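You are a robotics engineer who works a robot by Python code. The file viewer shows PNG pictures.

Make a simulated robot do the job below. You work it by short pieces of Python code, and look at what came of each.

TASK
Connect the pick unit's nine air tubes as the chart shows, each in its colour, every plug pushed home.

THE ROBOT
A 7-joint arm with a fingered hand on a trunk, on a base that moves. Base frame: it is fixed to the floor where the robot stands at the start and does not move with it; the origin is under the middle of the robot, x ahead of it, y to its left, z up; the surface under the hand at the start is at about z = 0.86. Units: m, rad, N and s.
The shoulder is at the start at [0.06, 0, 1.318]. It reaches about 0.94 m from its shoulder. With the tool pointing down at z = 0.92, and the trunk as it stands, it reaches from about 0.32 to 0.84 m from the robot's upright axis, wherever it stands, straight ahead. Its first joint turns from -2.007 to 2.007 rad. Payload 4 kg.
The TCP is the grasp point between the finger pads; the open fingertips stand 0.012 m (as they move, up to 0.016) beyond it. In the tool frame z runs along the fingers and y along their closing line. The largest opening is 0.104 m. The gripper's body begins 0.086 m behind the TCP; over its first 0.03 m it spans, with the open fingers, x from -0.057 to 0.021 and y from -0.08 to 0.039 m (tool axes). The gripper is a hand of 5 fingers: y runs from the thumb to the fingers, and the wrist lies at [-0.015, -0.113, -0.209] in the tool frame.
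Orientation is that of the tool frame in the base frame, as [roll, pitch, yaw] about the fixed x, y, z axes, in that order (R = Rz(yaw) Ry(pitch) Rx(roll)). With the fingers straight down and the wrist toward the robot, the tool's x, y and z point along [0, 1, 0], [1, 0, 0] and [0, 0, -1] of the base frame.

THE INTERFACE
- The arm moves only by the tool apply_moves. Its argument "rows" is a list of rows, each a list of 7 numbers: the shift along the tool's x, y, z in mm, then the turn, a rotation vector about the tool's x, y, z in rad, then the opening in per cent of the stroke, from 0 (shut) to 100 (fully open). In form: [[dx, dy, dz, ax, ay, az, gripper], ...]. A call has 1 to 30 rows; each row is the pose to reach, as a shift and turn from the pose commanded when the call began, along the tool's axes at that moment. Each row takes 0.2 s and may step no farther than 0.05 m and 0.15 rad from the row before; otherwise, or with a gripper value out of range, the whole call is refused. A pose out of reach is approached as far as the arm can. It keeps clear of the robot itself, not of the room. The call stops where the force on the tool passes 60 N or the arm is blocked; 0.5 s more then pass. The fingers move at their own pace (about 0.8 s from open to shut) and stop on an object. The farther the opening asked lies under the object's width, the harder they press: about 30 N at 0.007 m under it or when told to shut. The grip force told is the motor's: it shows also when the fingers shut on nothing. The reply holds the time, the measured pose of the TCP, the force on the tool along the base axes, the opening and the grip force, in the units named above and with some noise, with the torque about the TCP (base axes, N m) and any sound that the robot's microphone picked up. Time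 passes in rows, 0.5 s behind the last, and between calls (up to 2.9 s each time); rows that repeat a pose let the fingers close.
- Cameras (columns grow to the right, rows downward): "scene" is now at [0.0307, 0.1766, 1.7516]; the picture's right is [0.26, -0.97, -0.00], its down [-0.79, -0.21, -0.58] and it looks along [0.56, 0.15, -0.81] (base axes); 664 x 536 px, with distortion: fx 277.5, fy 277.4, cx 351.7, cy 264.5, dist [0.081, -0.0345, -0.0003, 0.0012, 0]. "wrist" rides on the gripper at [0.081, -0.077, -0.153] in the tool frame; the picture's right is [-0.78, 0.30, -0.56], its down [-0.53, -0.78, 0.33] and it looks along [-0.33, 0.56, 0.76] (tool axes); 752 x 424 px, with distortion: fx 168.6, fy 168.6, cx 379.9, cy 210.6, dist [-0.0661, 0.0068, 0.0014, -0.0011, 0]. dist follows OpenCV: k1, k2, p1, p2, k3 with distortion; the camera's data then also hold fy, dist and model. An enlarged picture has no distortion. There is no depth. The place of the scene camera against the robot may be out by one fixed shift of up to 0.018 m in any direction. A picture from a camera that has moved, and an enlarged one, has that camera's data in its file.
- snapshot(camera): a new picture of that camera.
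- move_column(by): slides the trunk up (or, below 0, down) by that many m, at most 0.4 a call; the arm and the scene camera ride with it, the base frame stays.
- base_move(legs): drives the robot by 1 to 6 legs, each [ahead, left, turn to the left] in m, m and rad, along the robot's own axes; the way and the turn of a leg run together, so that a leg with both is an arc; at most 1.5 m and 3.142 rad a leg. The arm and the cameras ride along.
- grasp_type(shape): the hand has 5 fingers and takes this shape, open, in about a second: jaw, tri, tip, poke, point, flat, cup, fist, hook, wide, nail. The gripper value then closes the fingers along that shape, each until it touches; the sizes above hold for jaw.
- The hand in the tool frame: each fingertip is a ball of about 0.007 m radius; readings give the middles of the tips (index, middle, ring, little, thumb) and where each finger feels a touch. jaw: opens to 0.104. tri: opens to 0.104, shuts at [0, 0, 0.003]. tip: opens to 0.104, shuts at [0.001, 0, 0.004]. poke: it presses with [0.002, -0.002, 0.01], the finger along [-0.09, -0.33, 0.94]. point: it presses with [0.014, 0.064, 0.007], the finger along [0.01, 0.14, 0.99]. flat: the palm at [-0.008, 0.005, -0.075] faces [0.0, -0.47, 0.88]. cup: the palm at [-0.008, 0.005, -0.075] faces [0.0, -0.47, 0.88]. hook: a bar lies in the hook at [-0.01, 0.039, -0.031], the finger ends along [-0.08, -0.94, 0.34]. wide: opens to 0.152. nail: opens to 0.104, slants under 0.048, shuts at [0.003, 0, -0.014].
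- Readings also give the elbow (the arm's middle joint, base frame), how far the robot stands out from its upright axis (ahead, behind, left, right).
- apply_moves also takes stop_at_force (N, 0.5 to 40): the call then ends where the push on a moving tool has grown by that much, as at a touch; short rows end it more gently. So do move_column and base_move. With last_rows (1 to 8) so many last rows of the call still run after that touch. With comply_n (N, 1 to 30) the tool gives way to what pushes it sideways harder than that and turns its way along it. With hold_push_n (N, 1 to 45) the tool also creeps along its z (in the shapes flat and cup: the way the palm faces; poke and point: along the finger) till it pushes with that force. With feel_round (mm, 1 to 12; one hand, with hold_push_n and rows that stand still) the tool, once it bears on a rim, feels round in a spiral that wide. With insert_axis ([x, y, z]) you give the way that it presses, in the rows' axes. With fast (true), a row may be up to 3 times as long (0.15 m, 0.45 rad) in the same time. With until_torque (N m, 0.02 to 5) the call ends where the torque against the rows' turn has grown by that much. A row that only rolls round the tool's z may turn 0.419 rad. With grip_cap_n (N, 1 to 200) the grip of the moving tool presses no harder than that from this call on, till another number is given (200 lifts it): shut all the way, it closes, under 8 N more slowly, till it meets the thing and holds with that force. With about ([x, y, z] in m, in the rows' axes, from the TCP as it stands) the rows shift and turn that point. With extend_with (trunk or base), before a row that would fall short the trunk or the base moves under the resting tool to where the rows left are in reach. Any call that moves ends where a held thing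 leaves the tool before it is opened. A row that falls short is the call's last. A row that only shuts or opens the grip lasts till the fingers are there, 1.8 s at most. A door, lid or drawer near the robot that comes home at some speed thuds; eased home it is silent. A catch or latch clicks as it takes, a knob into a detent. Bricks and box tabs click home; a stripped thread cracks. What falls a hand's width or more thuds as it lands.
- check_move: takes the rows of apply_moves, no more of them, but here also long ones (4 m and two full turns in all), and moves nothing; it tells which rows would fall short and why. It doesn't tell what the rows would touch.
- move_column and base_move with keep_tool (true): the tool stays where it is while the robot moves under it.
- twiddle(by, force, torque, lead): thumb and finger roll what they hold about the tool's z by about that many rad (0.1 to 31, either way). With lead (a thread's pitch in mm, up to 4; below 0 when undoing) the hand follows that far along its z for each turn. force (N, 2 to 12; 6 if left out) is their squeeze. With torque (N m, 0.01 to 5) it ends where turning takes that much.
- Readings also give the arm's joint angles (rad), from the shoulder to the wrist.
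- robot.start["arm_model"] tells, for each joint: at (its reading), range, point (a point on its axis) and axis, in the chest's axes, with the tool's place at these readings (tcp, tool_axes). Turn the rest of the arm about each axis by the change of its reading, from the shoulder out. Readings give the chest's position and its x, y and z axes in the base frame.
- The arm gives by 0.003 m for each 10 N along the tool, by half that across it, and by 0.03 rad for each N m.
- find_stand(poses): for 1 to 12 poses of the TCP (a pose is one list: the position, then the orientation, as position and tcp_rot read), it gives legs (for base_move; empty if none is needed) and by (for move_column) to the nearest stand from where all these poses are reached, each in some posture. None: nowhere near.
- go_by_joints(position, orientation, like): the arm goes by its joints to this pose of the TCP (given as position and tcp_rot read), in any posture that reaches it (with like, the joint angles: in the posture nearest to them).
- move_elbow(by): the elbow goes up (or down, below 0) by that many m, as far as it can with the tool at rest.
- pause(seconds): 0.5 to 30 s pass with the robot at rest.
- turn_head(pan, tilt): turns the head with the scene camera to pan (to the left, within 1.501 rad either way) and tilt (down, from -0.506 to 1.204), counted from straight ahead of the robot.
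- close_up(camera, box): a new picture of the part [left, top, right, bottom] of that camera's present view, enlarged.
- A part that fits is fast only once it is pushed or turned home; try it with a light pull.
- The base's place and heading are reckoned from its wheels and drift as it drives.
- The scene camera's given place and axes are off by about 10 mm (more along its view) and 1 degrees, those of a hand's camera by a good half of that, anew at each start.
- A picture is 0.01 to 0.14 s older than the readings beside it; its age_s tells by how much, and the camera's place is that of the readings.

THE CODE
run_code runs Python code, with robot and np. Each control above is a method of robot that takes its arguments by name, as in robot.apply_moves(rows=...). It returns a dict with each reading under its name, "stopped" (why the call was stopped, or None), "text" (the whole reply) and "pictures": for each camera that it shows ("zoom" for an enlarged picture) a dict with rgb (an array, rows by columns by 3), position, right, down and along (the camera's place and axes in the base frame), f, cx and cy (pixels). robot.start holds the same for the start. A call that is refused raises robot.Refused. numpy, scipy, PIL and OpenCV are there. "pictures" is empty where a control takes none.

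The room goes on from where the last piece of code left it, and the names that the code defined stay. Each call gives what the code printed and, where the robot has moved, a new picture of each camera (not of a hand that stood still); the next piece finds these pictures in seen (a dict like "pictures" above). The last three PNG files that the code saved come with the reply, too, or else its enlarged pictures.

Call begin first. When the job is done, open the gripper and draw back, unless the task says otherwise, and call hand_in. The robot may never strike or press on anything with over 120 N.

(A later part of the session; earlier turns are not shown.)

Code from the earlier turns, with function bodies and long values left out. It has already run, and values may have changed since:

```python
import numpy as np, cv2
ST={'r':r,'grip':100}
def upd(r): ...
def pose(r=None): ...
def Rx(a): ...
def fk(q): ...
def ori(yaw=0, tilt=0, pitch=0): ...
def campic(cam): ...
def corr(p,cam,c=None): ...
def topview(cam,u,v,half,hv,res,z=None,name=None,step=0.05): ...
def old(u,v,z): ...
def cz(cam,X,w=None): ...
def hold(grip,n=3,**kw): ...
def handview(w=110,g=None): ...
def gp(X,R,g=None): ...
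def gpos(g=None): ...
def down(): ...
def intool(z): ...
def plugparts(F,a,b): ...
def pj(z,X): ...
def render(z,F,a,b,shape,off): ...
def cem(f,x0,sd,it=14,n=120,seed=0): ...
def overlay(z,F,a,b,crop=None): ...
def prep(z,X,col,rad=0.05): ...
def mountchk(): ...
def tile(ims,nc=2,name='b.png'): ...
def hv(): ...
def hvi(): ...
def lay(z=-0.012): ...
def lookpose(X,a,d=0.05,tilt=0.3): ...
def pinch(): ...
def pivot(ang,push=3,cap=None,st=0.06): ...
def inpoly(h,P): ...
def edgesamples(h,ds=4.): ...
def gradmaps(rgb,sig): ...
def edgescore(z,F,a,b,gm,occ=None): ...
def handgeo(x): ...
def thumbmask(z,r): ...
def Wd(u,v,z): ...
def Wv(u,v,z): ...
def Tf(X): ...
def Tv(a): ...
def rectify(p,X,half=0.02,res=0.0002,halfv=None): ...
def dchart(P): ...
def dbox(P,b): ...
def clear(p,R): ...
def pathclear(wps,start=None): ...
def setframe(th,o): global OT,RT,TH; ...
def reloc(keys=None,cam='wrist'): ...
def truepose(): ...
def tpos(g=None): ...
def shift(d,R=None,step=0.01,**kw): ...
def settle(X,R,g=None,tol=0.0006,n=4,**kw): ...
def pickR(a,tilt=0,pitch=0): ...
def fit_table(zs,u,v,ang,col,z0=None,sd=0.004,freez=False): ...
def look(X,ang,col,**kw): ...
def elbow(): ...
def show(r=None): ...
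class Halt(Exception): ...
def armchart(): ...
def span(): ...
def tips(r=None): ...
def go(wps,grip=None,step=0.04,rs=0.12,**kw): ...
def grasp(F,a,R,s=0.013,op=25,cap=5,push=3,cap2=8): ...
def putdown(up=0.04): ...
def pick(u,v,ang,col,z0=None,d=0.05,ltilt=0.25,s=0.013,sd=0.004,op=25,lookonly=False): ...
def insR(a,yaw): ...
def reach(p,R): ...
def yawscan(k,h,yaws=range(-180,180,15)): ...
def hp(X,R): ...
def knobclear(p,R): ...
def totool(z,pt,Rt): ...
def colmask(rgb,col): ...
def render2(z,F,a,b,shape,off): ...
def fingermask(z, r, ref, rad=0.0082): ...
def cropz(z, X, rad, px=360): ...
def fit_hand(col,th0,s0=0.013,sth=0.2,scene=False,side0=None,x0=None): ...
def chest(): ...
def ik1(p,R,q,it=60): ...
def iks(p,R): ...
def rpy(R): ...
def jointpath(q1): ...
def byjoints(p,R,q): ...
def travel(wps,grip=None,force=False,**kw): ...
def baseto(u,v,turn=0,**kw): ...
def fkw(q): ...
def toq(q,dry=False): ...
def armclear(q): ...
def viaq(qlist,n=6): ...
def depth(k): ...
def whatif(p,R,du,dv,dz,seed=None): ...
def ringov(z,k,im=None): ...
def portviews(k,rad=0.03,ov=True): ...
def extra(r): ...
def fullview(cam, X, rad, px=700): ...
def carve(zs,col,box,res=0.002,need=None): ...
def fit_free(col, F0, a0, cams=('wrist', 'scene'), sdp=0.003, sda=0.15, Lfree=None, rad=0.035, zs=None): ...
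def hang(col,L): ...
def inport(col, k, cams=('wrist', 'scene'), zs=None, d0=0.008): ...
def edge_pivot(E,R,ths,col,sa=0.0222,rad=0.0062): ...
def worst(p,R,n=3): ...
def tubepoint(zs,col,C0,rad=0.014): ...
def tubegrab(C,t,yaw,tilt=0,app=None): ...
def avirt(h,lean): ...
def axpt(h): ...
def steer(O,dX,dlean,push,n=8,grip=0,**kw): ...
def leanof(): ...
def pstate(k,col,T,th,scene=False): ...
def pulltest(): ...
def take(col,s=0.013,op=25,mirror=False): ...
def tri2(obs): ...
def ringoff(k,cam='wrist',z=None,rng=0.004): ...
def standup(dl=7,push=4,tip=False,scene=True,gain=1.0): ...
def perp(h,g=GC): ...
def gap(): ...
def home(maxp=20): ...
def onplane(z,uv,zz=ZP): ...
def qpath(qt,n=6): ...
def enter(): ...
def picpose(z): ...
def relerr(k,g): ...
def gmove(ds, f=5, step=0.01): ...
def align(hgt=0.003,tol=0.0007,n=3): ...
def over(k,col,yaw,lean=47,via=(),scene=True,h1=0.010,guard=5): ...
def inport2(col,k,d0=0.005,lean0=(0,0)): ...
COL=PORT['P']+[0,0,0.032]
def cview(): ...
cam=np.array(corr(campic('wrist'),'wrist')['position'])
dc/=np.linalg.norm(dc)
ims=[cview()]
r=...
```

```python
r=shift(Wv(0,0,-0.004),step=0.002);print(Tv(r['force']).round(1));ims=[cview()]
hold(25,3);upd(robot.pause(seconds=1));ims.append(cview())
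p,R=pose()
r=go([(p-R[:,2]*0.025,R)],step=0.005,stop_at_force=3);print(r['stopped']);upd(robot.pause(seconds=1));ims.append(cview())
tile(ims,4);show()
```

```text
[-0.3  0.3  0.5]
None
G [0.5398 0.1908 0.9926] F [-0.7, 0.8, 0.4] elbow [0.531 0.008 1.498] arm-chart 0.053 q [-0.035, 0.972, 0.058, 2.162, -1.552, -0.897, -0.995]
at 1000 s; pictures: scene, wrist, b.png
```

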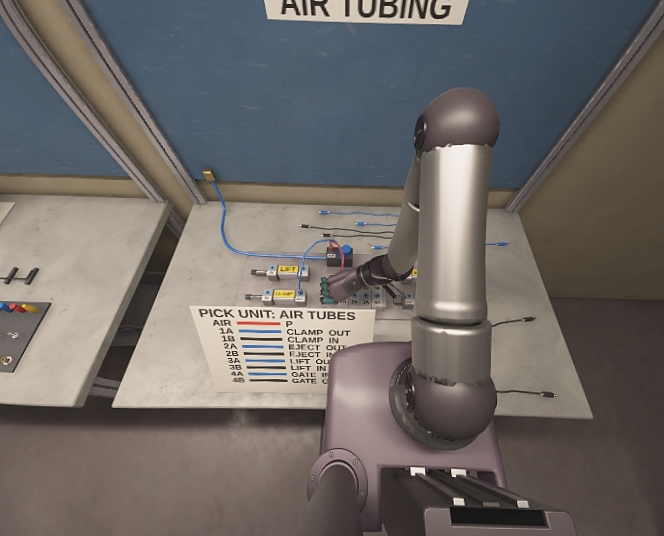

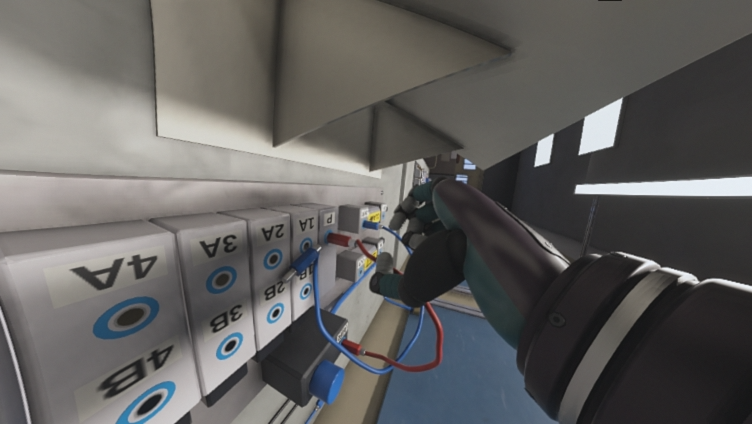

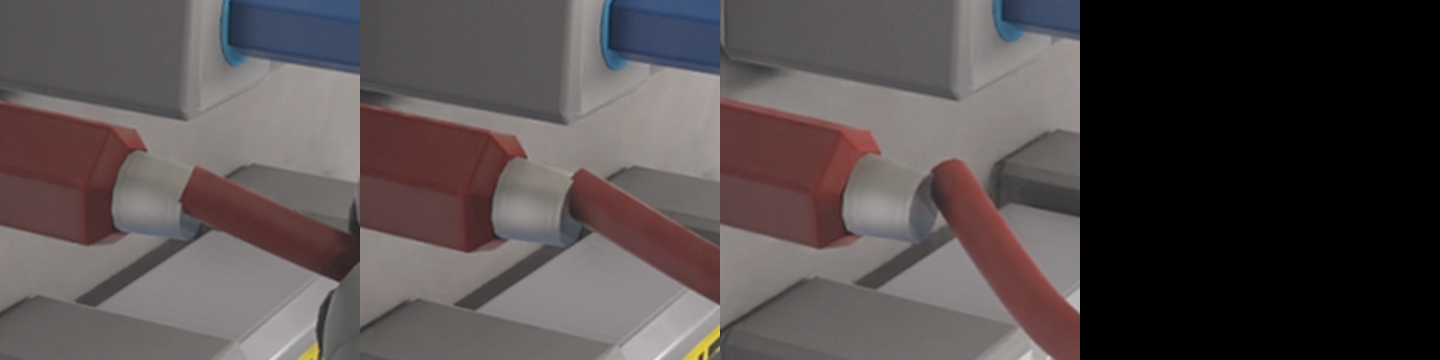

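```python
travel([gp(Wd(.535,.15,1.0),ori(np.radians(135),-0.6)),gp(Wd(.55,.07,1.0),ori(np.radians(100),-0.1))],step=0.01,stop_at_force=3);show();upd(robot.pause(seconds=1))
za=cropz(cz('wrist',COL),COL,0.02);zb=cropz(cz('scene',COL),COL,0.025)
z2=fullview('scene',Wd(.60,.2,.95),0.12)
tile([za['rgb'],zb['rgb'],z2['rgb']],3)
```

```text
G [0.5511 0.0697 0.9984] F [0.2, 0.6, 0.1] elbow [0.504 0.021 1.533] arm-chart 0.132 q [-0.089, 0.846, -0.234, 2.11, -1.84, -0.866, 0.073]
at 1007 s; pictures: scene, wrist, b.png
```

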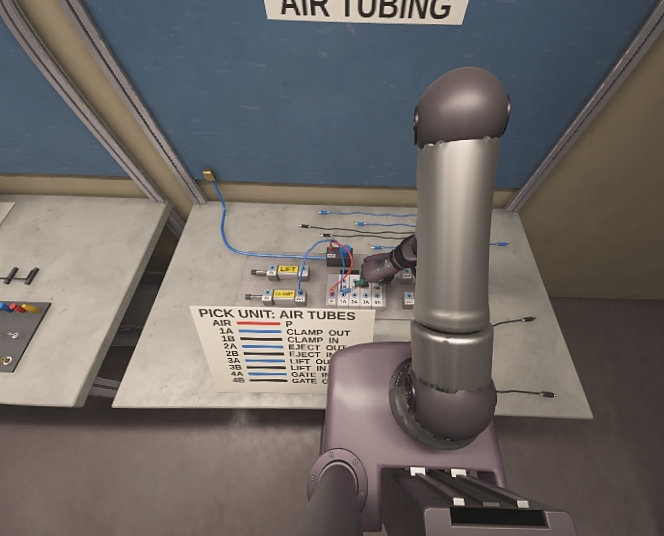

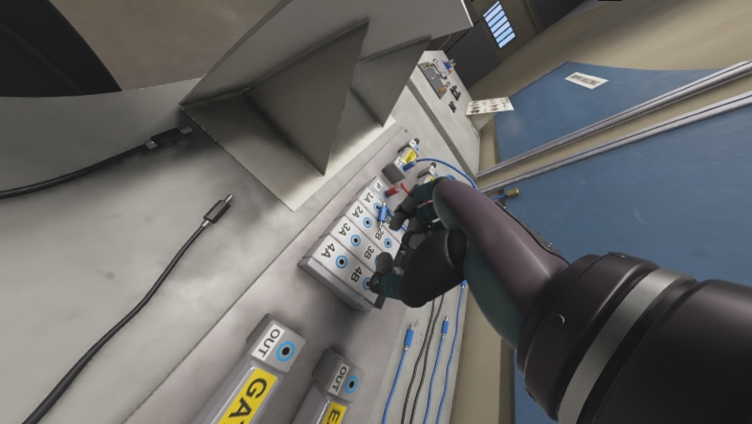

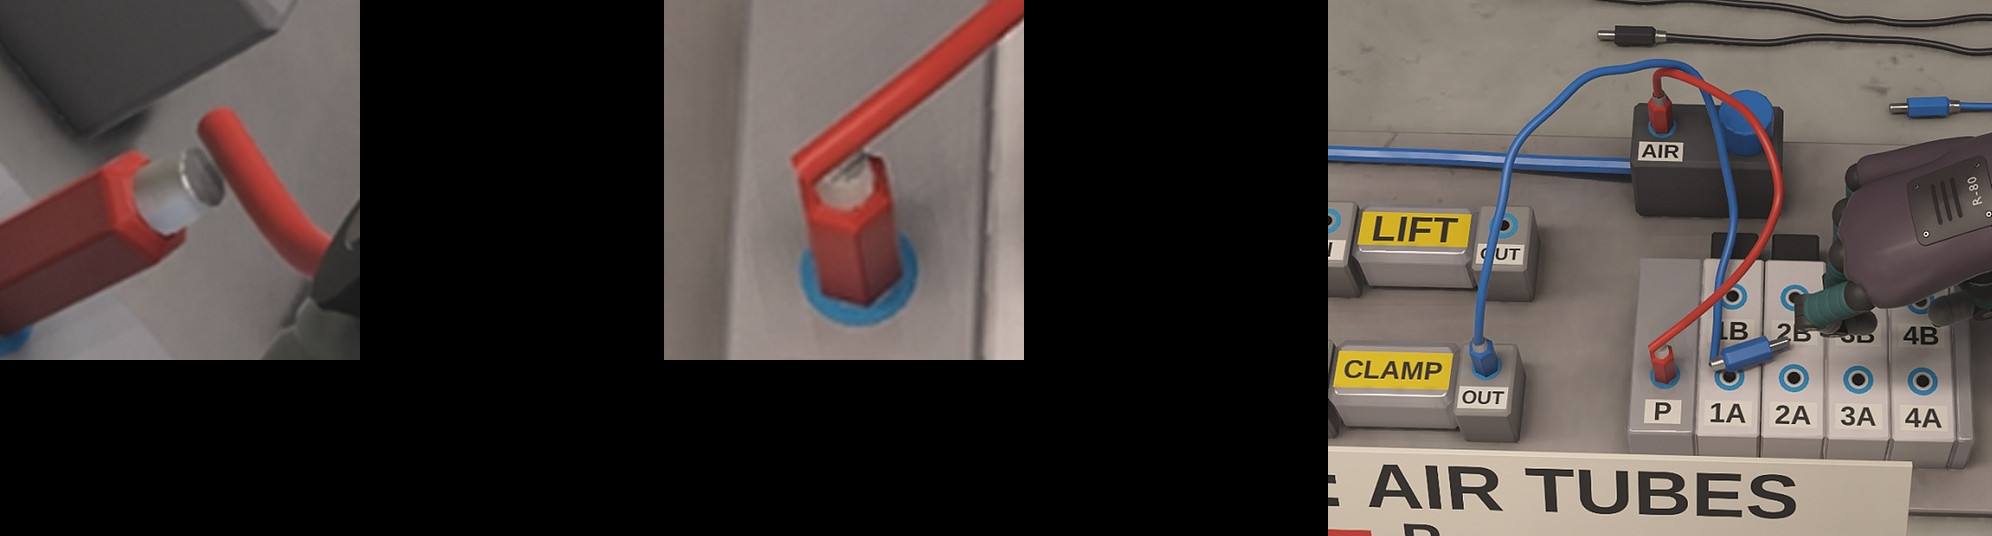

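```python
travel([gp(Wd(.57,.07,.985),ori(np.radians(50),0.35))],step=0.01,stop_at_force=3);show();upd(robot.pause(seconds=0.6))
ZM=.9155+.006
F,a,b,im=look(Wd(.565,.152,ZM),-65,'blue',z0=ZM,sd=0.004);print(Tf(F),Tv(a));ST['lk']=(F,a,b)
X=F-0.013*a;ang=np.degrees(np.arctan2(Tv(a)[1],Tv(a)[0]))
for dy in (0,8,15):
  for l in (10,15,20,25):
    for pch in (0,4):
        R=ori(np.radians(ang+90+dy),np.radians(l),np.radians(pch));print(dy,l,pch,clear(*gp(X,R)))
z1=fullview('wrist',Wd(.59,.16,.94),0.06)
tile([im,z1['rgb']],2)
```

```text
G [0.5689 0.0709 0.9848] F [-0.4, 0.2, -0.3] elbow [ 0.527 -0.005  1.504] arm-chart 0.135 q [0.009, 0.949, -0.22, 2.086, -1.55, -0.895, 0.723] 
fit mid [0.5627 0.1501 0.9215] ang -69.2 el 0.0 score 0.68 341
[0.5673 0.138  0.9215] [ 0.3552 -0.9348  0.    ]
0 10 0 {'chart': -0.014, 'wall': 0.352, 'table': 0.056, 'unit': -0.002, 'plugs': 0.035}
0 10 4 {'chart': -0.001, 'wall': 0.348, 'table': 0.053, 'unit': -0.004, 'plugs': 0.035}
0 15 0 {'chart': -0.002, 'wall': 0.351, 'table': 0.056, 'unit': -0.002, 'plugs': 0.035}
0 15 4 {'chart': 0.008, 'wall': 0.346, 'table': 0.053, 'unit': -0.003, 'plugs': 0.035}
0 20 0 {'chart': 0.011, 'wall': 0.349, 'table': 0.056, 'unit': -0.002, 'plugs': 0.035}
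0 20 4 {'chart': 0.02, 'wall': 0.345, 'table': 0.053, 'unit': -0.003, 'plugs': 0.035}
0 25 0 {'chart': 0.018, 'wall': 0.348, 'table': 0.056, 'unit': -0.002, 'plugs': 0.035}
0 25 4 {'chart': 0.026, 'wall': 0.343, 'table': 0.054, 'unit': -0.003, 'plugs': 0.035}
8 10 0 {'chart': 0.002, 'wall': 0.346, 'table': 0.056, 'unit': -0.002, 'plugs': 0.033}
8 10 4 {'chart': 0.013, 'wall': 0.342, 'table': 0.053, 'unit': -0.004, 'plugs': 0.033}
8 15 0 {'chart': 0.012, 'wall': 0.344, 'table': 0.056, 'unit': -0.002, 'plugs': 0.033}
8 15 4 {'chart': 0.018, 'wall': 0.339, 'table': 0.053, 'unit': -0.003, 'plugs': 0.033}
8 20 0 {'chart': 0.016, 'wall': 0.341, 'table': 0.056, 'unit': -0.002, 'plugs': 0.033}
8 20 4 {'chart': 0.023, 'wall': 0.337, 'table': 0.053, 'unit': -0.003, 'plugs': 0.032}
8 25 0 {'chart': 0.021, 'wall': 0.339, 'table': 0.056, 'unit': -0.002, 'plugs': 0.033}
8 25 4 {'chart': 0.029, 'wall': 0.335, 'table': 0.054, 'unit': -0.003, 'plugs': 0.032}
15 10 0 {'chart': 0.008, 'wall': 0.341, 'table': 0.056, 'unit': -0.002, 'plugs': 0.031}
15 10 4 {'chart': 0.013, 'wall': 0.337, 'table': 0.053, 'unit': -0.004, 'plugs': 0.031}
15 15 0 {'chart': 0.013, 'wall': 0.338, 'table': 0.056, 'unit': -0.002, 'plugs': 0.031}
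15 15 4 {'chart': 0.018, 'wall': 0.334, 'table': 0.053, 'unit': -0.003, 'plugs': 0.03}
15 20 0 {'chart': 0.019, 'wall': 0.335, 'table': 0.056, 'unit': -0.002, 'plugs': 0.031}
15 20 4 {'chart': 0.025, 'wall': 0.331, 'table': 0.053, 'unit': -0.003, 'plugs': 0.03}
15 25 0 {'chart': 0.025, 'wall': 0.333, 'table': 0.056, 'unit': -0.002, 'plugs': 0.031}
15 25 4 {'chart': 0.033, 'wall': 0.329, 'table': 0.054, 'unit': -0.003, 'plugs': 0.03}
at 1011 s; pictures: scene, wrist, b.png
```

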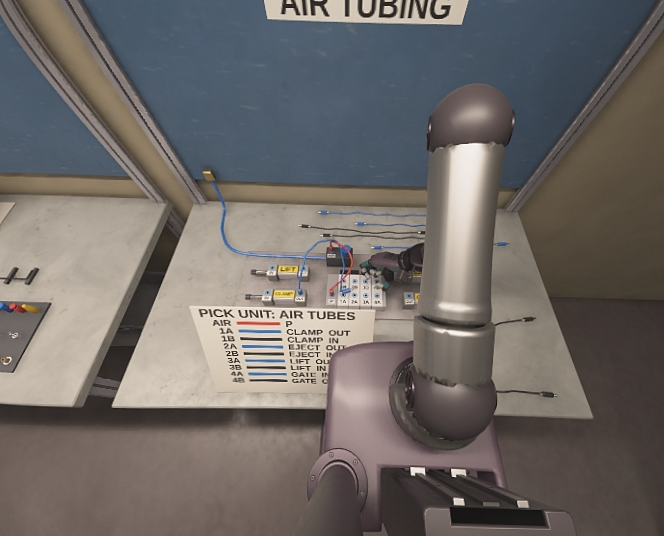

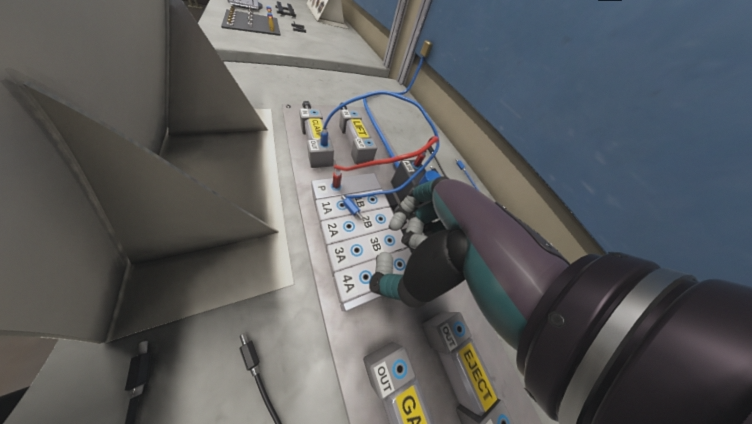

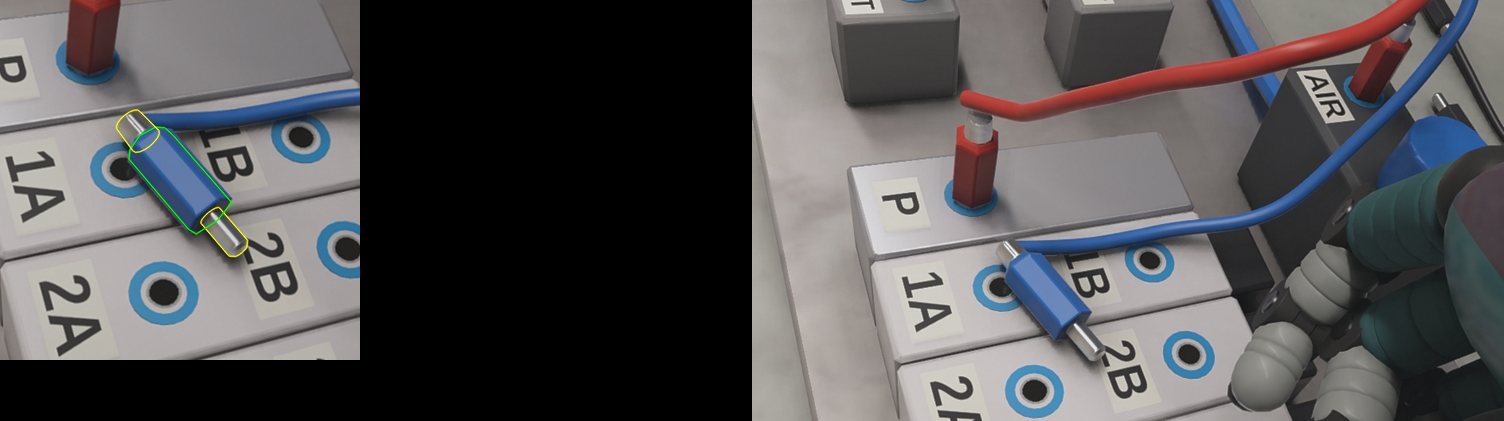

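```python
R=ori(np.radians(ang+92),np.radians(22),np.radians(2));X=F-0.012*a
travel([gp(X+0.06*a+[0,0,0.03],R),gp(X+0.04*a+[0,0,0.008],R),gp(X+0.004*a+[0,0,0.007],R)],grip=25,step=0.008,stop_at_force=3);show();upd(robot.pause(seconds=0.6))
F,a,b,im=look(X,ang,'blue',z0=ZM,sd=0.003);print(Tf(F),Tv(a))
tile([im,hvi()],2)
```

```text
G [0.5655 0.1386 0.9283] F [0.3, 0.0, -0.7] elbow [0.556 0.036 1.452] arm-chart 0.029 q [-0.12, 1.122, -0.058, 2.178, -0.724, -0.86, 0.513] 
Traceback (most recent call last):
  File "code176", line 3, in <module>
    travel([gp(X+0.06*a+[0,0,0.03],R),gp(X+0.04*a+[0,0,0.008],R),gp(X+0.004*a+[0,0,0.007],R)],grip=25,step=0.008,stop_at_force=3);show();upd(robot.pause(seconds=0.6))
    ~~~~~~^^^^^^^^^^^^^^^^^^^^^^^^^^^^^^^^^^^^^^^^^^^^^^^^^^^^^^^^^^^^^^^^^^^^^^^^^^^^^^^^^^^^^^^^^^^^^^^^^^^^^^^^^^^^^^^^^^^^^^^
Halt: elbow near chart
at 1017 s; pictures: scene, wrist
```

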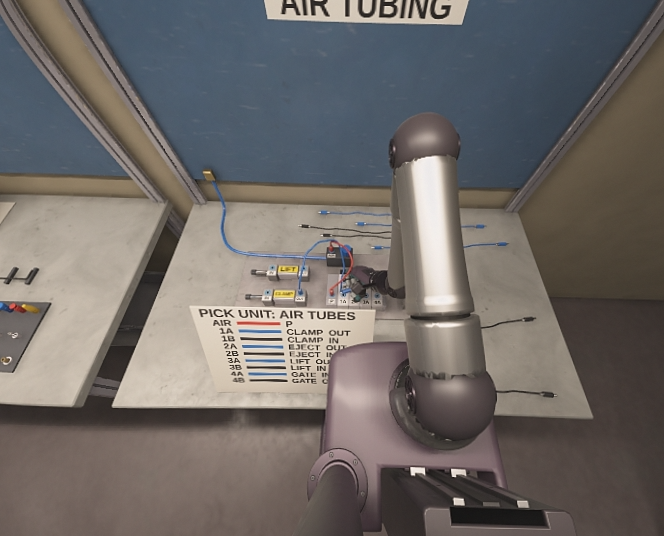

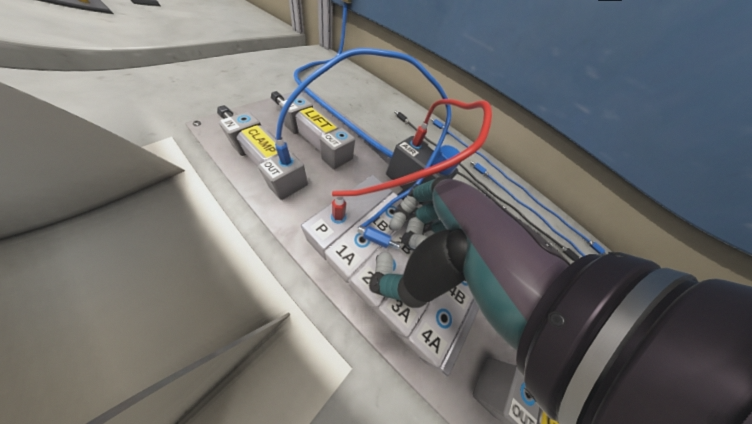

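```python
upd(robot.pause(seconds=0.6))
F,a,b,im=look(X,ang,'blue',z0=ZM,sd=0.003);print(Tf(F),Tv(a));ang=np.degrees(np.arctan2(Tv(a)[1],Tv(a)[0]))
R=ori(np.radians(ang+91),np.radians(22),np.radians(1));X=F-0.0125*a
print(clear(*gp(X,R)))
g_=np.array([0.003,0,-0.0145])
settle(X+0.0015*a+[0,0,0.006],R,g=g_,stop_at_force=3,n=3)
r=shift(np.array([0,0,-0.008]),step=0.001,stop_at_force=2);print(r['stopped'] and 'touch',(Tv(gpos()-X)*1000).round(1))
r=hold(0,4,grip_cap_n=5,hold_push_n=3,insert_axis=down());tips();print(gap());i1=hvi()
r=shift(np.array([0,0,0.012]),step=0.004);tips();print(gap())
tile([im,i1,hvi()],3)
```

```text
fit mid [0.563  0.1512 0.9215] ang -69.3 el 0.0 score 0.66 374
[0.5676 0.1391 0.9215] [ 0.3528 -0.9357  0.    ]
{'chart': 0.018, 'wall': 0.346, 'table': 0.055, 'unit': -0.003, 'plugs': 0.035}
touch [ 0.2 -1.1  2. ]
w 0.0078 gf 3.1 F [-0.4, 0.0, 2.0] i [3.0, 9.4, -13.4] t [2.2, -13.2, -15.8] touch [2.4, 7.0, -12.0] [2.3, -6.8, -13.7] 
22.74115212560701
w 0.0074 gf 3.4 F [-1.1, 0.2, -0.8] i [3.0, 9.4, -13.4] t [2.2, -13.2, -15.8] touch [2.9, 5.0, -13.0] [2.7, -6.8, -16.1] 
22.74115212560701
at 1025 s; pictures: scene, wrist, b.png
```

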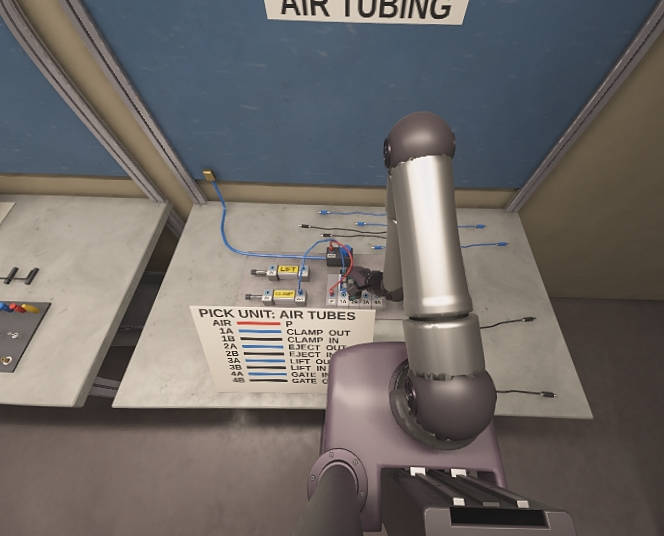

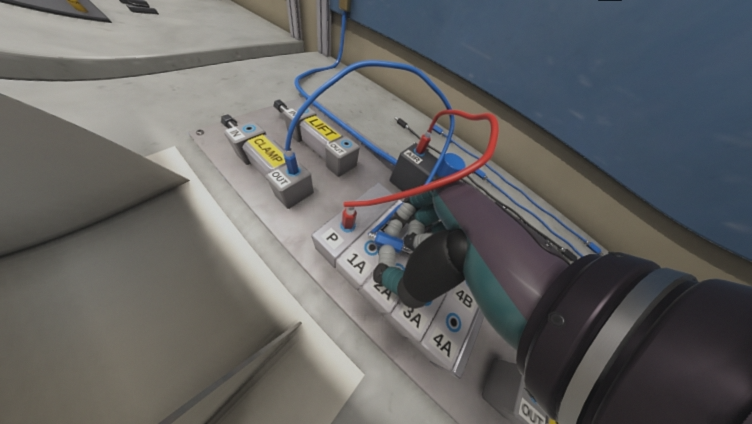

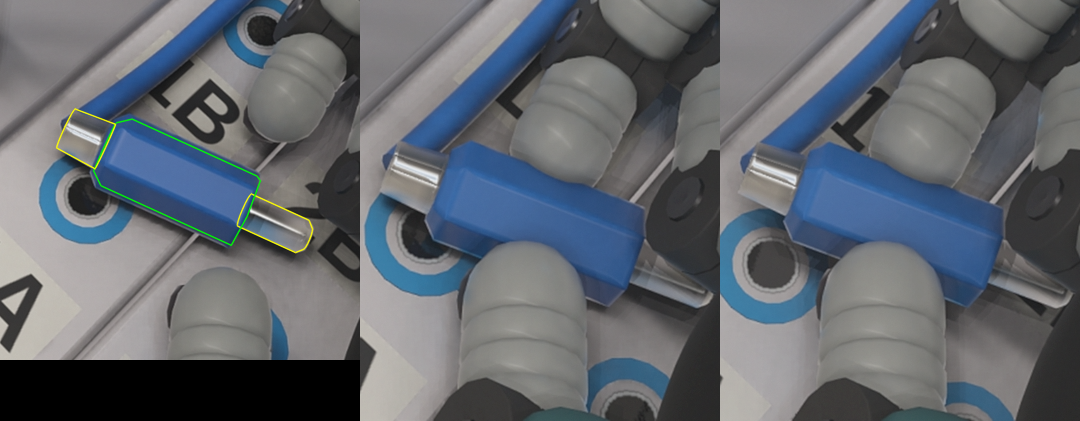

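```python
r=hold(0,3,grip_cap_n=8);tips()
h=fit_hand('blue',1.9,s0=.0125);ST['h']=h;ims=[h['im']]
p,R=pose();r=go([(p+Wv(0.012,-0.03,0.012),R)],step=0.008,stop_at_force=3);print(r['stopped'])
travel([gp(Wd(.605,.04,.948),ori(0.15,0.1)),gp(Wd(.614,.008,.945),ori(0,0))],step=0.008,stop_at_force=3);span();show()
h=fit_hand('blue',h['th'],s0=h['s']);ST['h']=h;ims.append(h['im'])
z2=fullview('scene',Wd(.62,.17,.95),0.16)
tile(ims+[z2['rgb']],3)
```

```text
w 0.0074 gf 3.2 F [0.1, 0.0, 0.2] i [3.0, 9.4, -13.4] t [2.2, -13.2, -15.8] touch [3.2, 5.5, -13.6] [3.4, -6.7, -15.7] 
hand fit: s 11.4 theta 114.2 side 0.1 roll 9.5 off [-0.1 -0.2  0.3] tip [-18.9  -2.1 -23.9] score 624 spread 0.1mm 
None
G [0.6144 0.0082 0.9459] F [0.4, 0.1, -0.5] elbow [0.537 0.037 1.484] arm-chart 0.044 q [-0.127, 1.014, -0.148, 2.246, -0.101, -0.764, 0.194] 
hand fit: s 11.3 theta 108.9 side -1.4 roll 14.3 off [-0.3  0.1  0.8] tip [-19.8  -2.3 -21.4] score 577 spread 0.3mm
at 1037 s; pictures: scene, wrist, b.png
```

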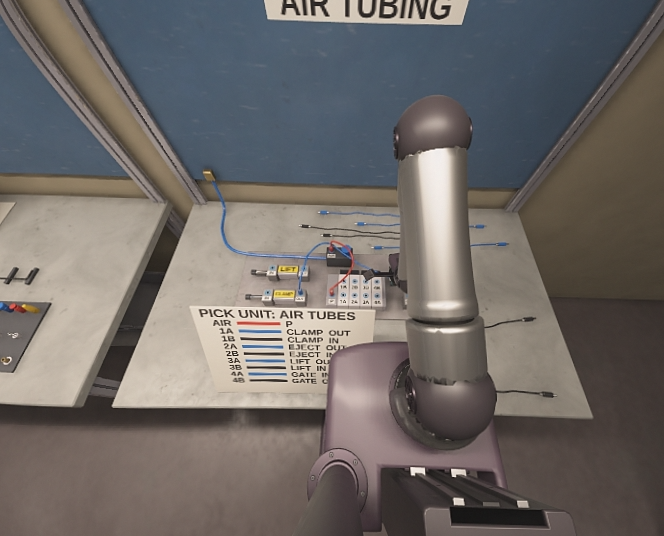

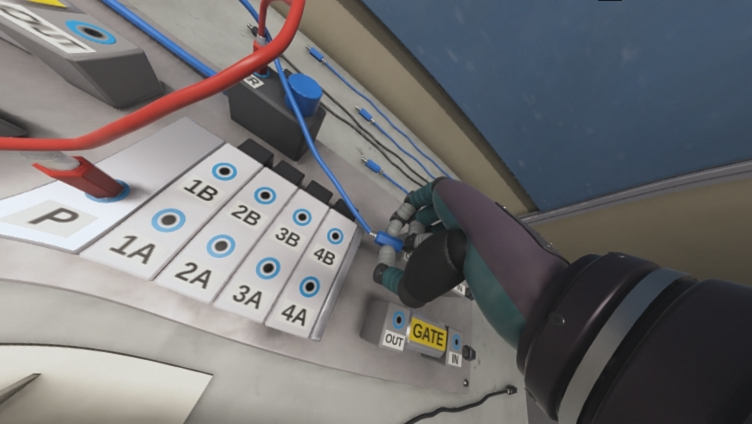

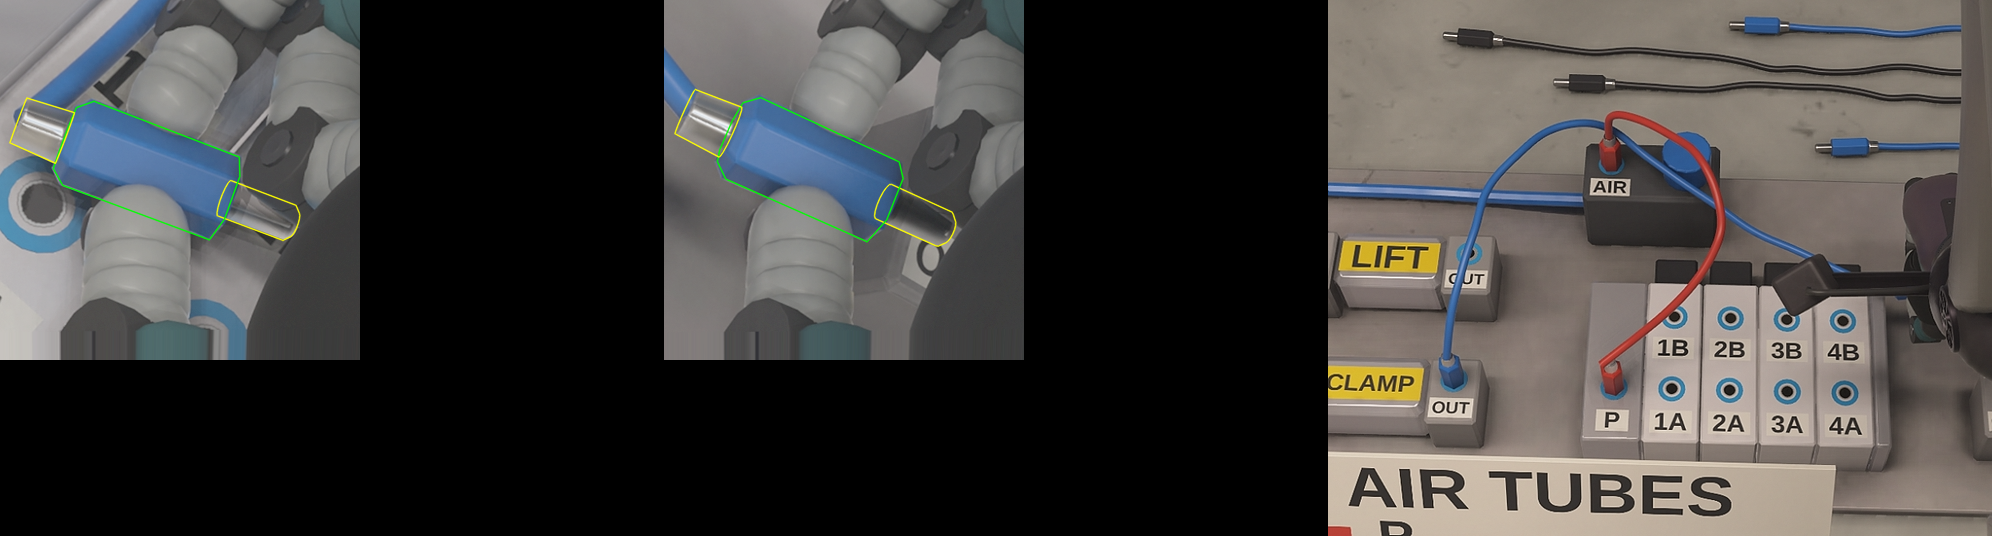

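```python
tips()
r=hold(0,5,grip_cap_n=8);tips()
off,scr=ringoff('B4')
E=Wd(.614,.0265,.9145)+off
ims=edge_pivot(E,ori(0,0),[38],'blue',sa=.0298,rad=.004);show()
shift(Wv(0,-0.005,0),step=0.003);shift(Wv(0,-0.003,0.045),step=0.012);span()
h=fit_hand('blue',ST['h']['th'],s0=ST['h']['s']);ST['h']=h;print(np.round(perp(h),4));tips()
tile(ims+[h['im'],hvi()],3)
```

```text
w 0.0072 gf 3.2 F [0.4, 0.1, -0.5] i [3.0, 9.4, -13.4] t [2.2, -13.2, -15.8] touch [2.8, 4.6, -14.9] [2.6, -7.0, -14.9] 
w 0.0072 gf 3.3 F [-0.3, 0.9, 0.4] i [3.0, 9.4, -13.4] t [2.2, -13.2, -15.8] touch [2.9, 5.0, -14.2] [2.8, -7.6, -15.6] 
ring B4 wrist off mm 1.4 -0.3 score 94.3
w 0.007 gf 3.3 F [1.1, -1.4, -0.4] i [3.3, 8.8, -14.8] t [1.7, -13.4, -15.2] touch [3.5, 5.3, -13.5] [2.0, -6.7, -14.9] 
edge in tool [ 16.8  -1.4 -11.9] aim [ 14.5   0.  -12.1]
hand fit: s 10.7 theta 54.2 side -3.3 roll -0.1 off [-0.9  0.1 -1.3] tip [-16.8  -3.5  -3.1] score 381 spread 0.1mm 
G [0.6173 0.0111 0.9042] F [1.1, -1.4, -0.4] elbow [0.559 0.039 1.441] arm-chart 0.044 q [-0.124, 1.152, -0.131, 2.162, -0.079, -0.815, 0.192] 
hand fit: s 12.2 theta 60.5 side -3.6 roll 9.0 off [-0.3  0.3 -0.6] tip [-18.1  -3.1  -3.5] score 433 spread 0.1mm 
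[-0.0013  0.0121 -0.0001]
w 0.007 gf 3.6 F [0.1, 0.9, 0.4] i [3.3, 8.8, -14.8] t [3.4, -12.6, -15.0] touch [4.1, 5.8, -13.7] [3.1, -6.7, -14.6]
at 1046 s; pictures: scene, wrist, b.png
```

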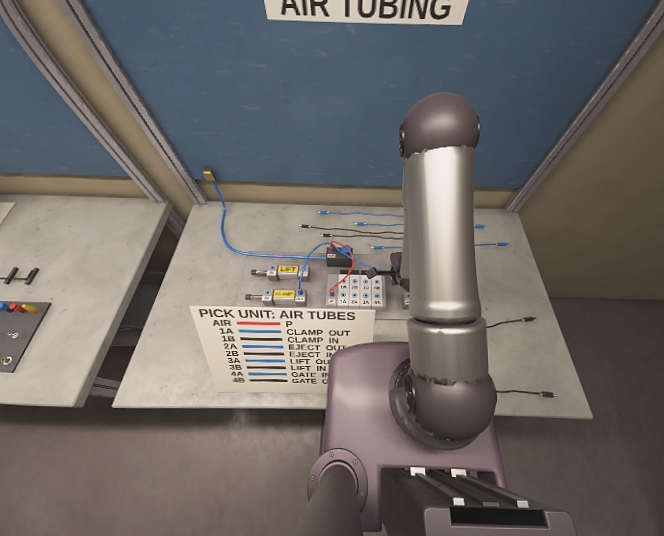

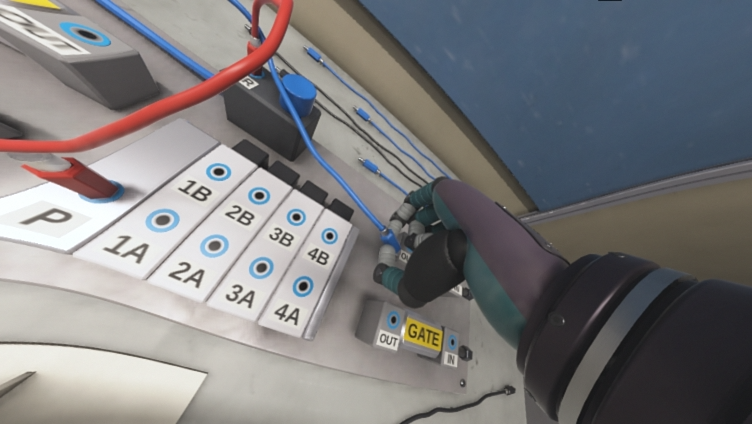

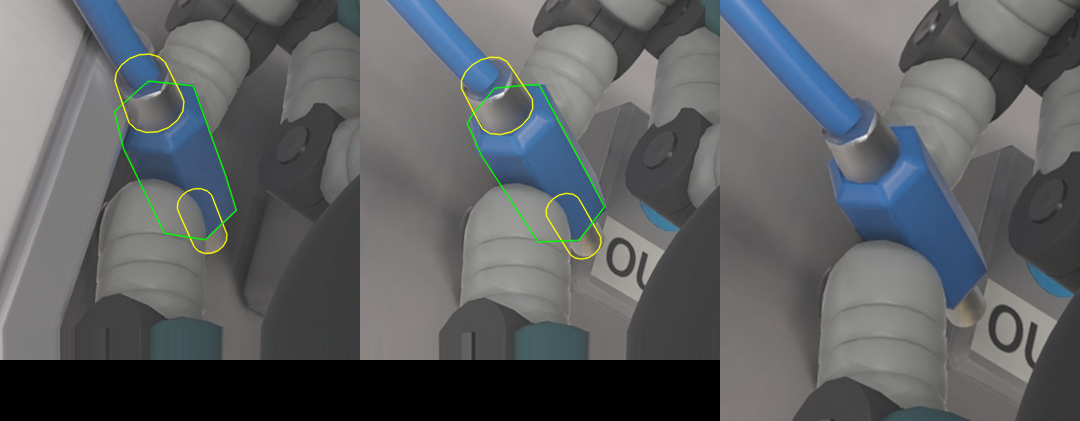

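```python
r=hold(0,3,grip_cap_n=10);tips()
ST['off']=Wv(0.0003,-0.001,-0.0008)
over('A1','blue',45,lean=44,via=[(Wd(.59,.0,.95),ori(0.4,0.35)),(Wd(.548,.05,.937),None),(Wd(.548,.12,.927),None)],h1=0.009,guard=3)
print(np.round(perp(ST['h']),4));tips()
```

```text
w 0.0067 gf 4.4 F [0.1, 0.5, -0.9] i [3.3, 8.8, -14.8] t [2.9, -14.4, -15.5] touch [3.4, 5.2, -13.6] [3.5, -7.6, -15.1] 
hand fit: s 12.0 theta 60.6 side -4.2 roll 9.2 off [-0.2  0.1 -0.3] tip [-17.7  -3.8  -3.8] score 698 spread 0.3mm [0.1 0.7]
ring A1 wrist off mm -0.2 -0.7 score 40.1
hand fit: s 12.3 theta 60.5 side -4.3 roll 6.5 off [-0.1  0.3 -0.1] tip [-17.9  -3.7  -3.5] score 688 spread 0.4mm [0.4 0.6]
ring A1 wrist off mm 0.2 -1.1 score 35.9
tip-ring [-0.2  1.3  5.4]
G [0.547  0.1676 0.9441] F [0.9, 0.2, 0.8] elbow [ 0.567 -0.078  1.408] arm-chart 0.105 q [0.23, 1.26, 0.157, 1.918, -1.658, -0.867, 0.927] 
{'chart': 0.043, 'wall': 0.335, 'table': 0.068, 'unit': 0.012, 'plugs': 0.004}
[-0.0011  0.012  -0.0004]
w 0.0063 gf 4.7 F [0.9, 0.2, 0.8] i [3.3, 8.8, -14.8] t [3.3, -13.1, -15.8] touch [3.8, 5.3, -14.3] [3.6, -6.7, -15.8]
at 1060 s; pictures: scene, wrist, b.png
```

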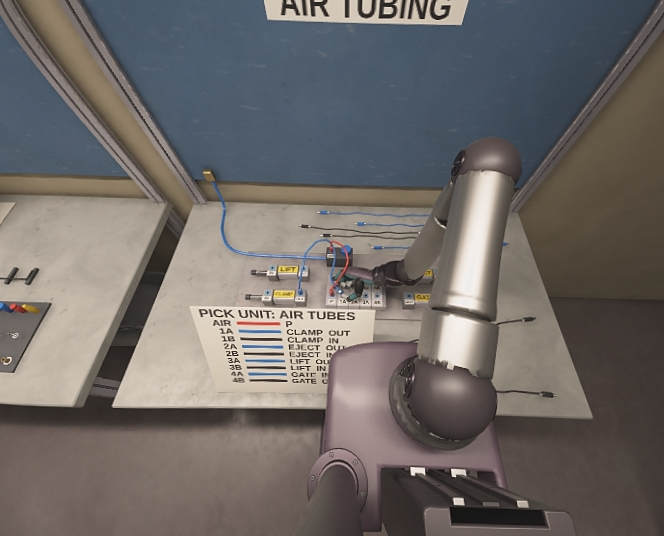

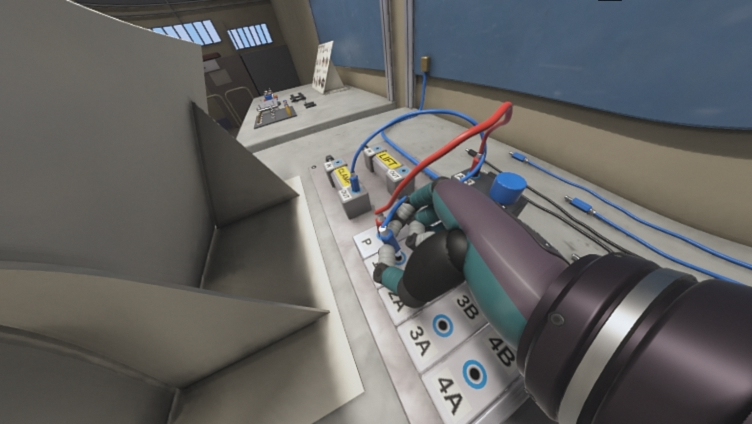

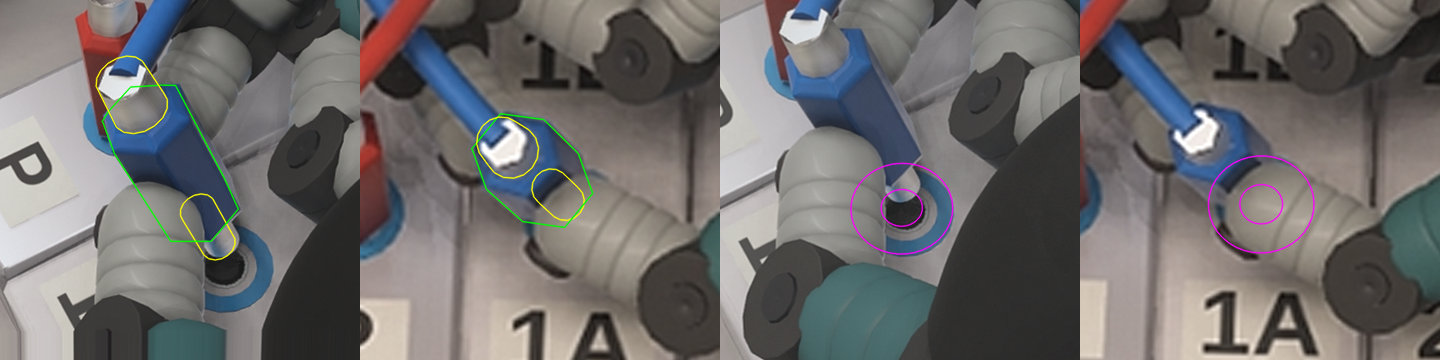

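```python
d=enter()
ims=portviews('A1',ov=False)
if d[2]<-0.8 and np.hypot(d[0],d[1])<2:
    h=standup(dl=4,push=3,gain=0.9);ims+=h['ims'];print(np.round(perp(h),4));tips()
tile(ims,4)
```

```text
ring A1 wrist off mm 0.2 -1.1 score 35.5
tip-ring [-0.2  1.3  5.4]
ring A1 wrist off mm 0.8 -0.1 score 31.9
tip-ring [0.7 0.2 3.8]
stopped in row 7: th
ring A1 wrist off mm 0.6 0.4 score 35.1
tip-ring [ 0.6  0.5 -3.4] by arm -1.7 [-1.4 -0.3  3.3]
steer [ 3.9 -5.3  0. ]
None []
hand fit: s 10.6 theta 45.2 side -5.0 roll 2.6 off [-1.7  0.2 -1.7] tip [-13.   -3.4   0.4] score 608 spread 0.2mm [-0.1  0.1]
 lean 40.1 plug axis [ 0.052 -0.073 -0.996] incl 5.1 tip-T [ 0.1  0.  -3. ] O-T [-1.1  1.7 19.5] F [-3.8  3.8  3.2] unit 0.007
[-0.0013  0.0101  0.0001]
w 0.0051 gf 9.8 F [-5.2, 1.3, 3.2] i [5.2, 9.8, -13.1] t [4.2, -12.9, -14.5] touch [3.3, 4.0, -11.6] [2.1, -6.9, -12.2]
at 1067 s; pictures: scene, wrist, b.png
```

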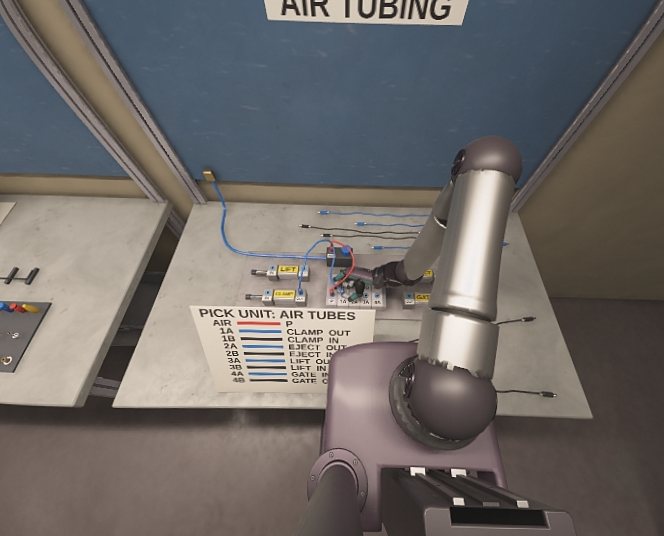

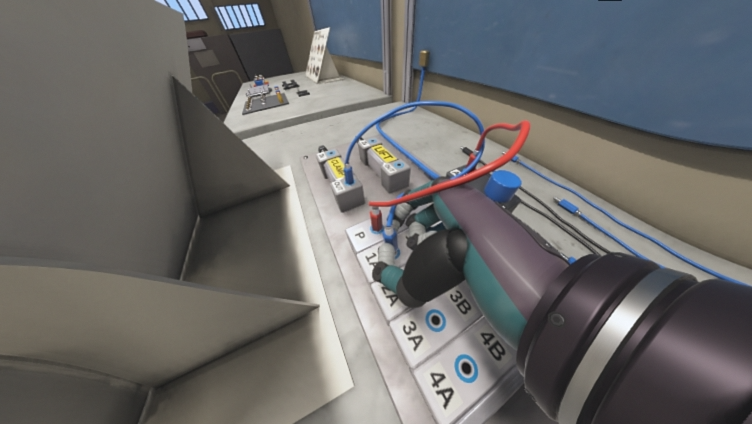

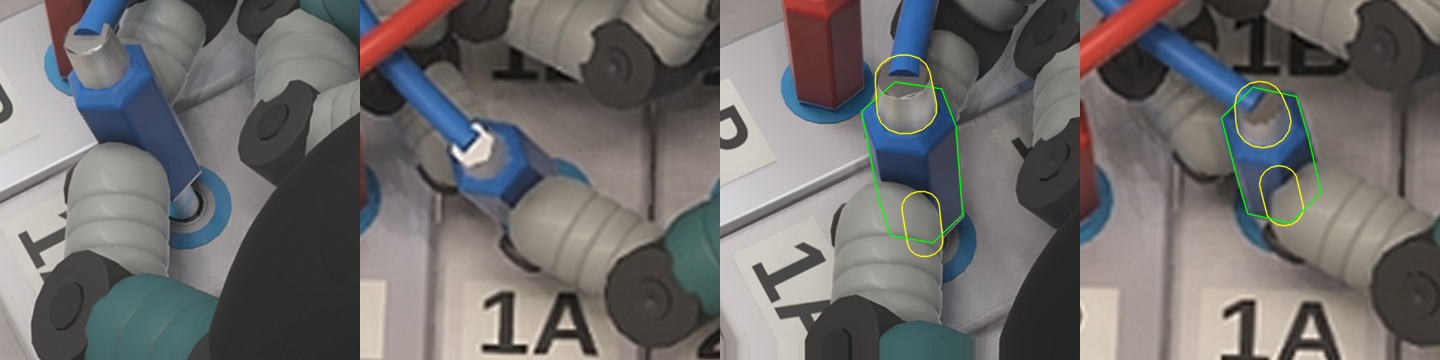

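```python
h=standup(dl=0,push=5,tip=True,gain=0.9);print(np.round(perp(h),4));tips()
tile(h['ims']+portviews('A1',ov=False),4)
```

```text
steer [ 1.1 -1.5  0. ]
None []
hand fit: s 11.1 theta 40.9 side -6.2 roll 1.5 off [-1.4  0.2 -1.2] tip [-11.8  -3.9   1.5] score 629 spread 0.1mm [0.7 0.1]
 lean 40.0 plug axis [-0.014 -0.035 -0.999] incl 2.2 tip-T [-0.3 -1.2 -3.5] O-T [ 0.1 -0.3 19.6] F [-4.8  3.7  4.8] unit 0.007
[-0.0012  0.0101  0.    ]
w 0.005 gf 10.8 F [-6.0, 0.7, 4.8] i [5.2, 9.8, -13.1] t [4.0, -13.0, -16.2] touch [2.9, 4.3, -11.2] [2.9, -6.9, -11.6]
at 1069 s; pictures: scene, wrist, b.png
```

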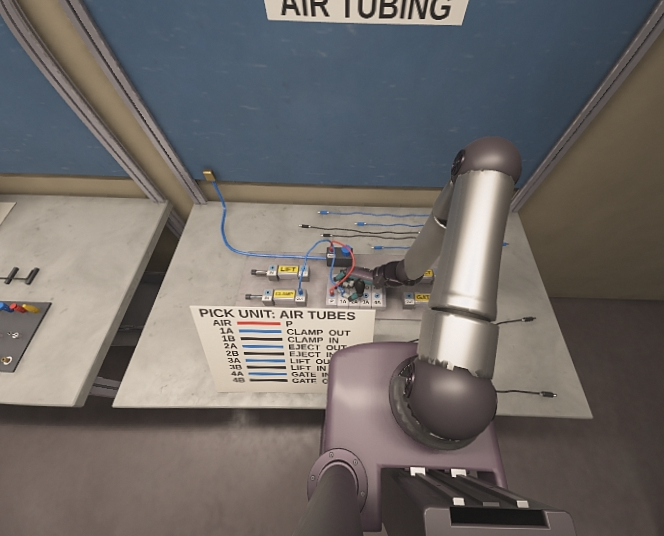

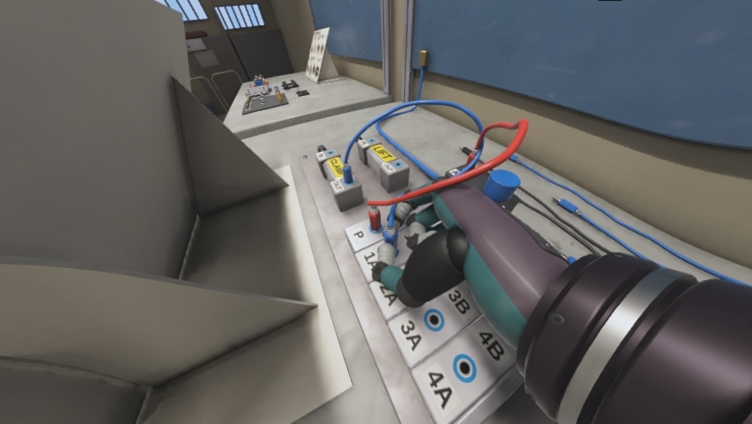

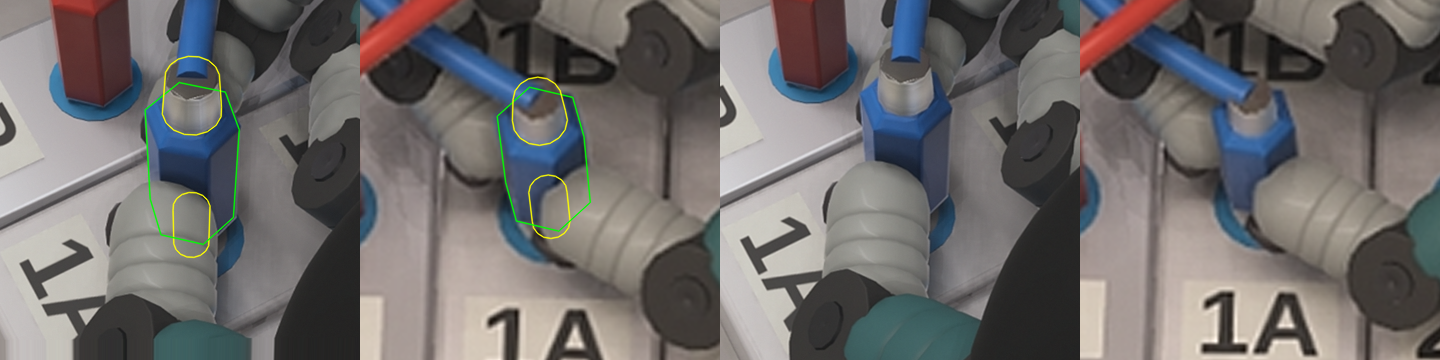

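```python
def mforce():
    r=ST['r'];return np.array(r.get('mean force') if r.get('mean force') is not None else r['force'])
def relieve(push=4,gain=0.00025,maxd=0.002):
    f=mforce().copy();f[2]=0;d=f*gain;n=np.linalg.norm(d)
    if n>maxd: d*=maxd/n
    r=steer(axpt(ST['h']),d,0,push,n=2);r=hold(0,3,hold_push_n=push,insert_axis=down());print('relieve',(Tv(d)*1000).round(1),'->F',Tv(mforce()).round(1),'gap %.1f'%gap())
relieve(5)
h=pstate('A1','blue',ST['T'],np.radians(41),scene=True);print(np.round(perp(h),4));tips()
tile(h['ims']+portviews('A1',ov=False),4)
```

```text
relieve [-1.   0.9  0. ] ->F [-3.5  3.6  4.8] gap 23.0
hand fit: s 10.9 theta 42.0 side -5.8 roll 1.8 off [-1.3  0.3 -1.1] tip [-11.9  -3.6   1.1] score 633 spread 0.1mm [ 0.6 -0. ]
 lean 40.0 plug axis [ 0.005 -0.046 -0.999] incl 2.6 tip-T [-0.1 -1.  -3.5] O-T [-0.2  0.1 19.3] F [-3.3  2.5  4.1] unit 0.006
[-0.0011  0.0099  0.0001]
w 0.005 gf 9.8 F [-4.1, 0.4, 4.1] i [5.2, 9.8, -13.1] t [4.0, -13.0, -16.2] touch [3.4, 4.0, -10.9] [2.5, -7.3, -11.7]
at 1070 s; pictures: scene, wrist, b.png
```

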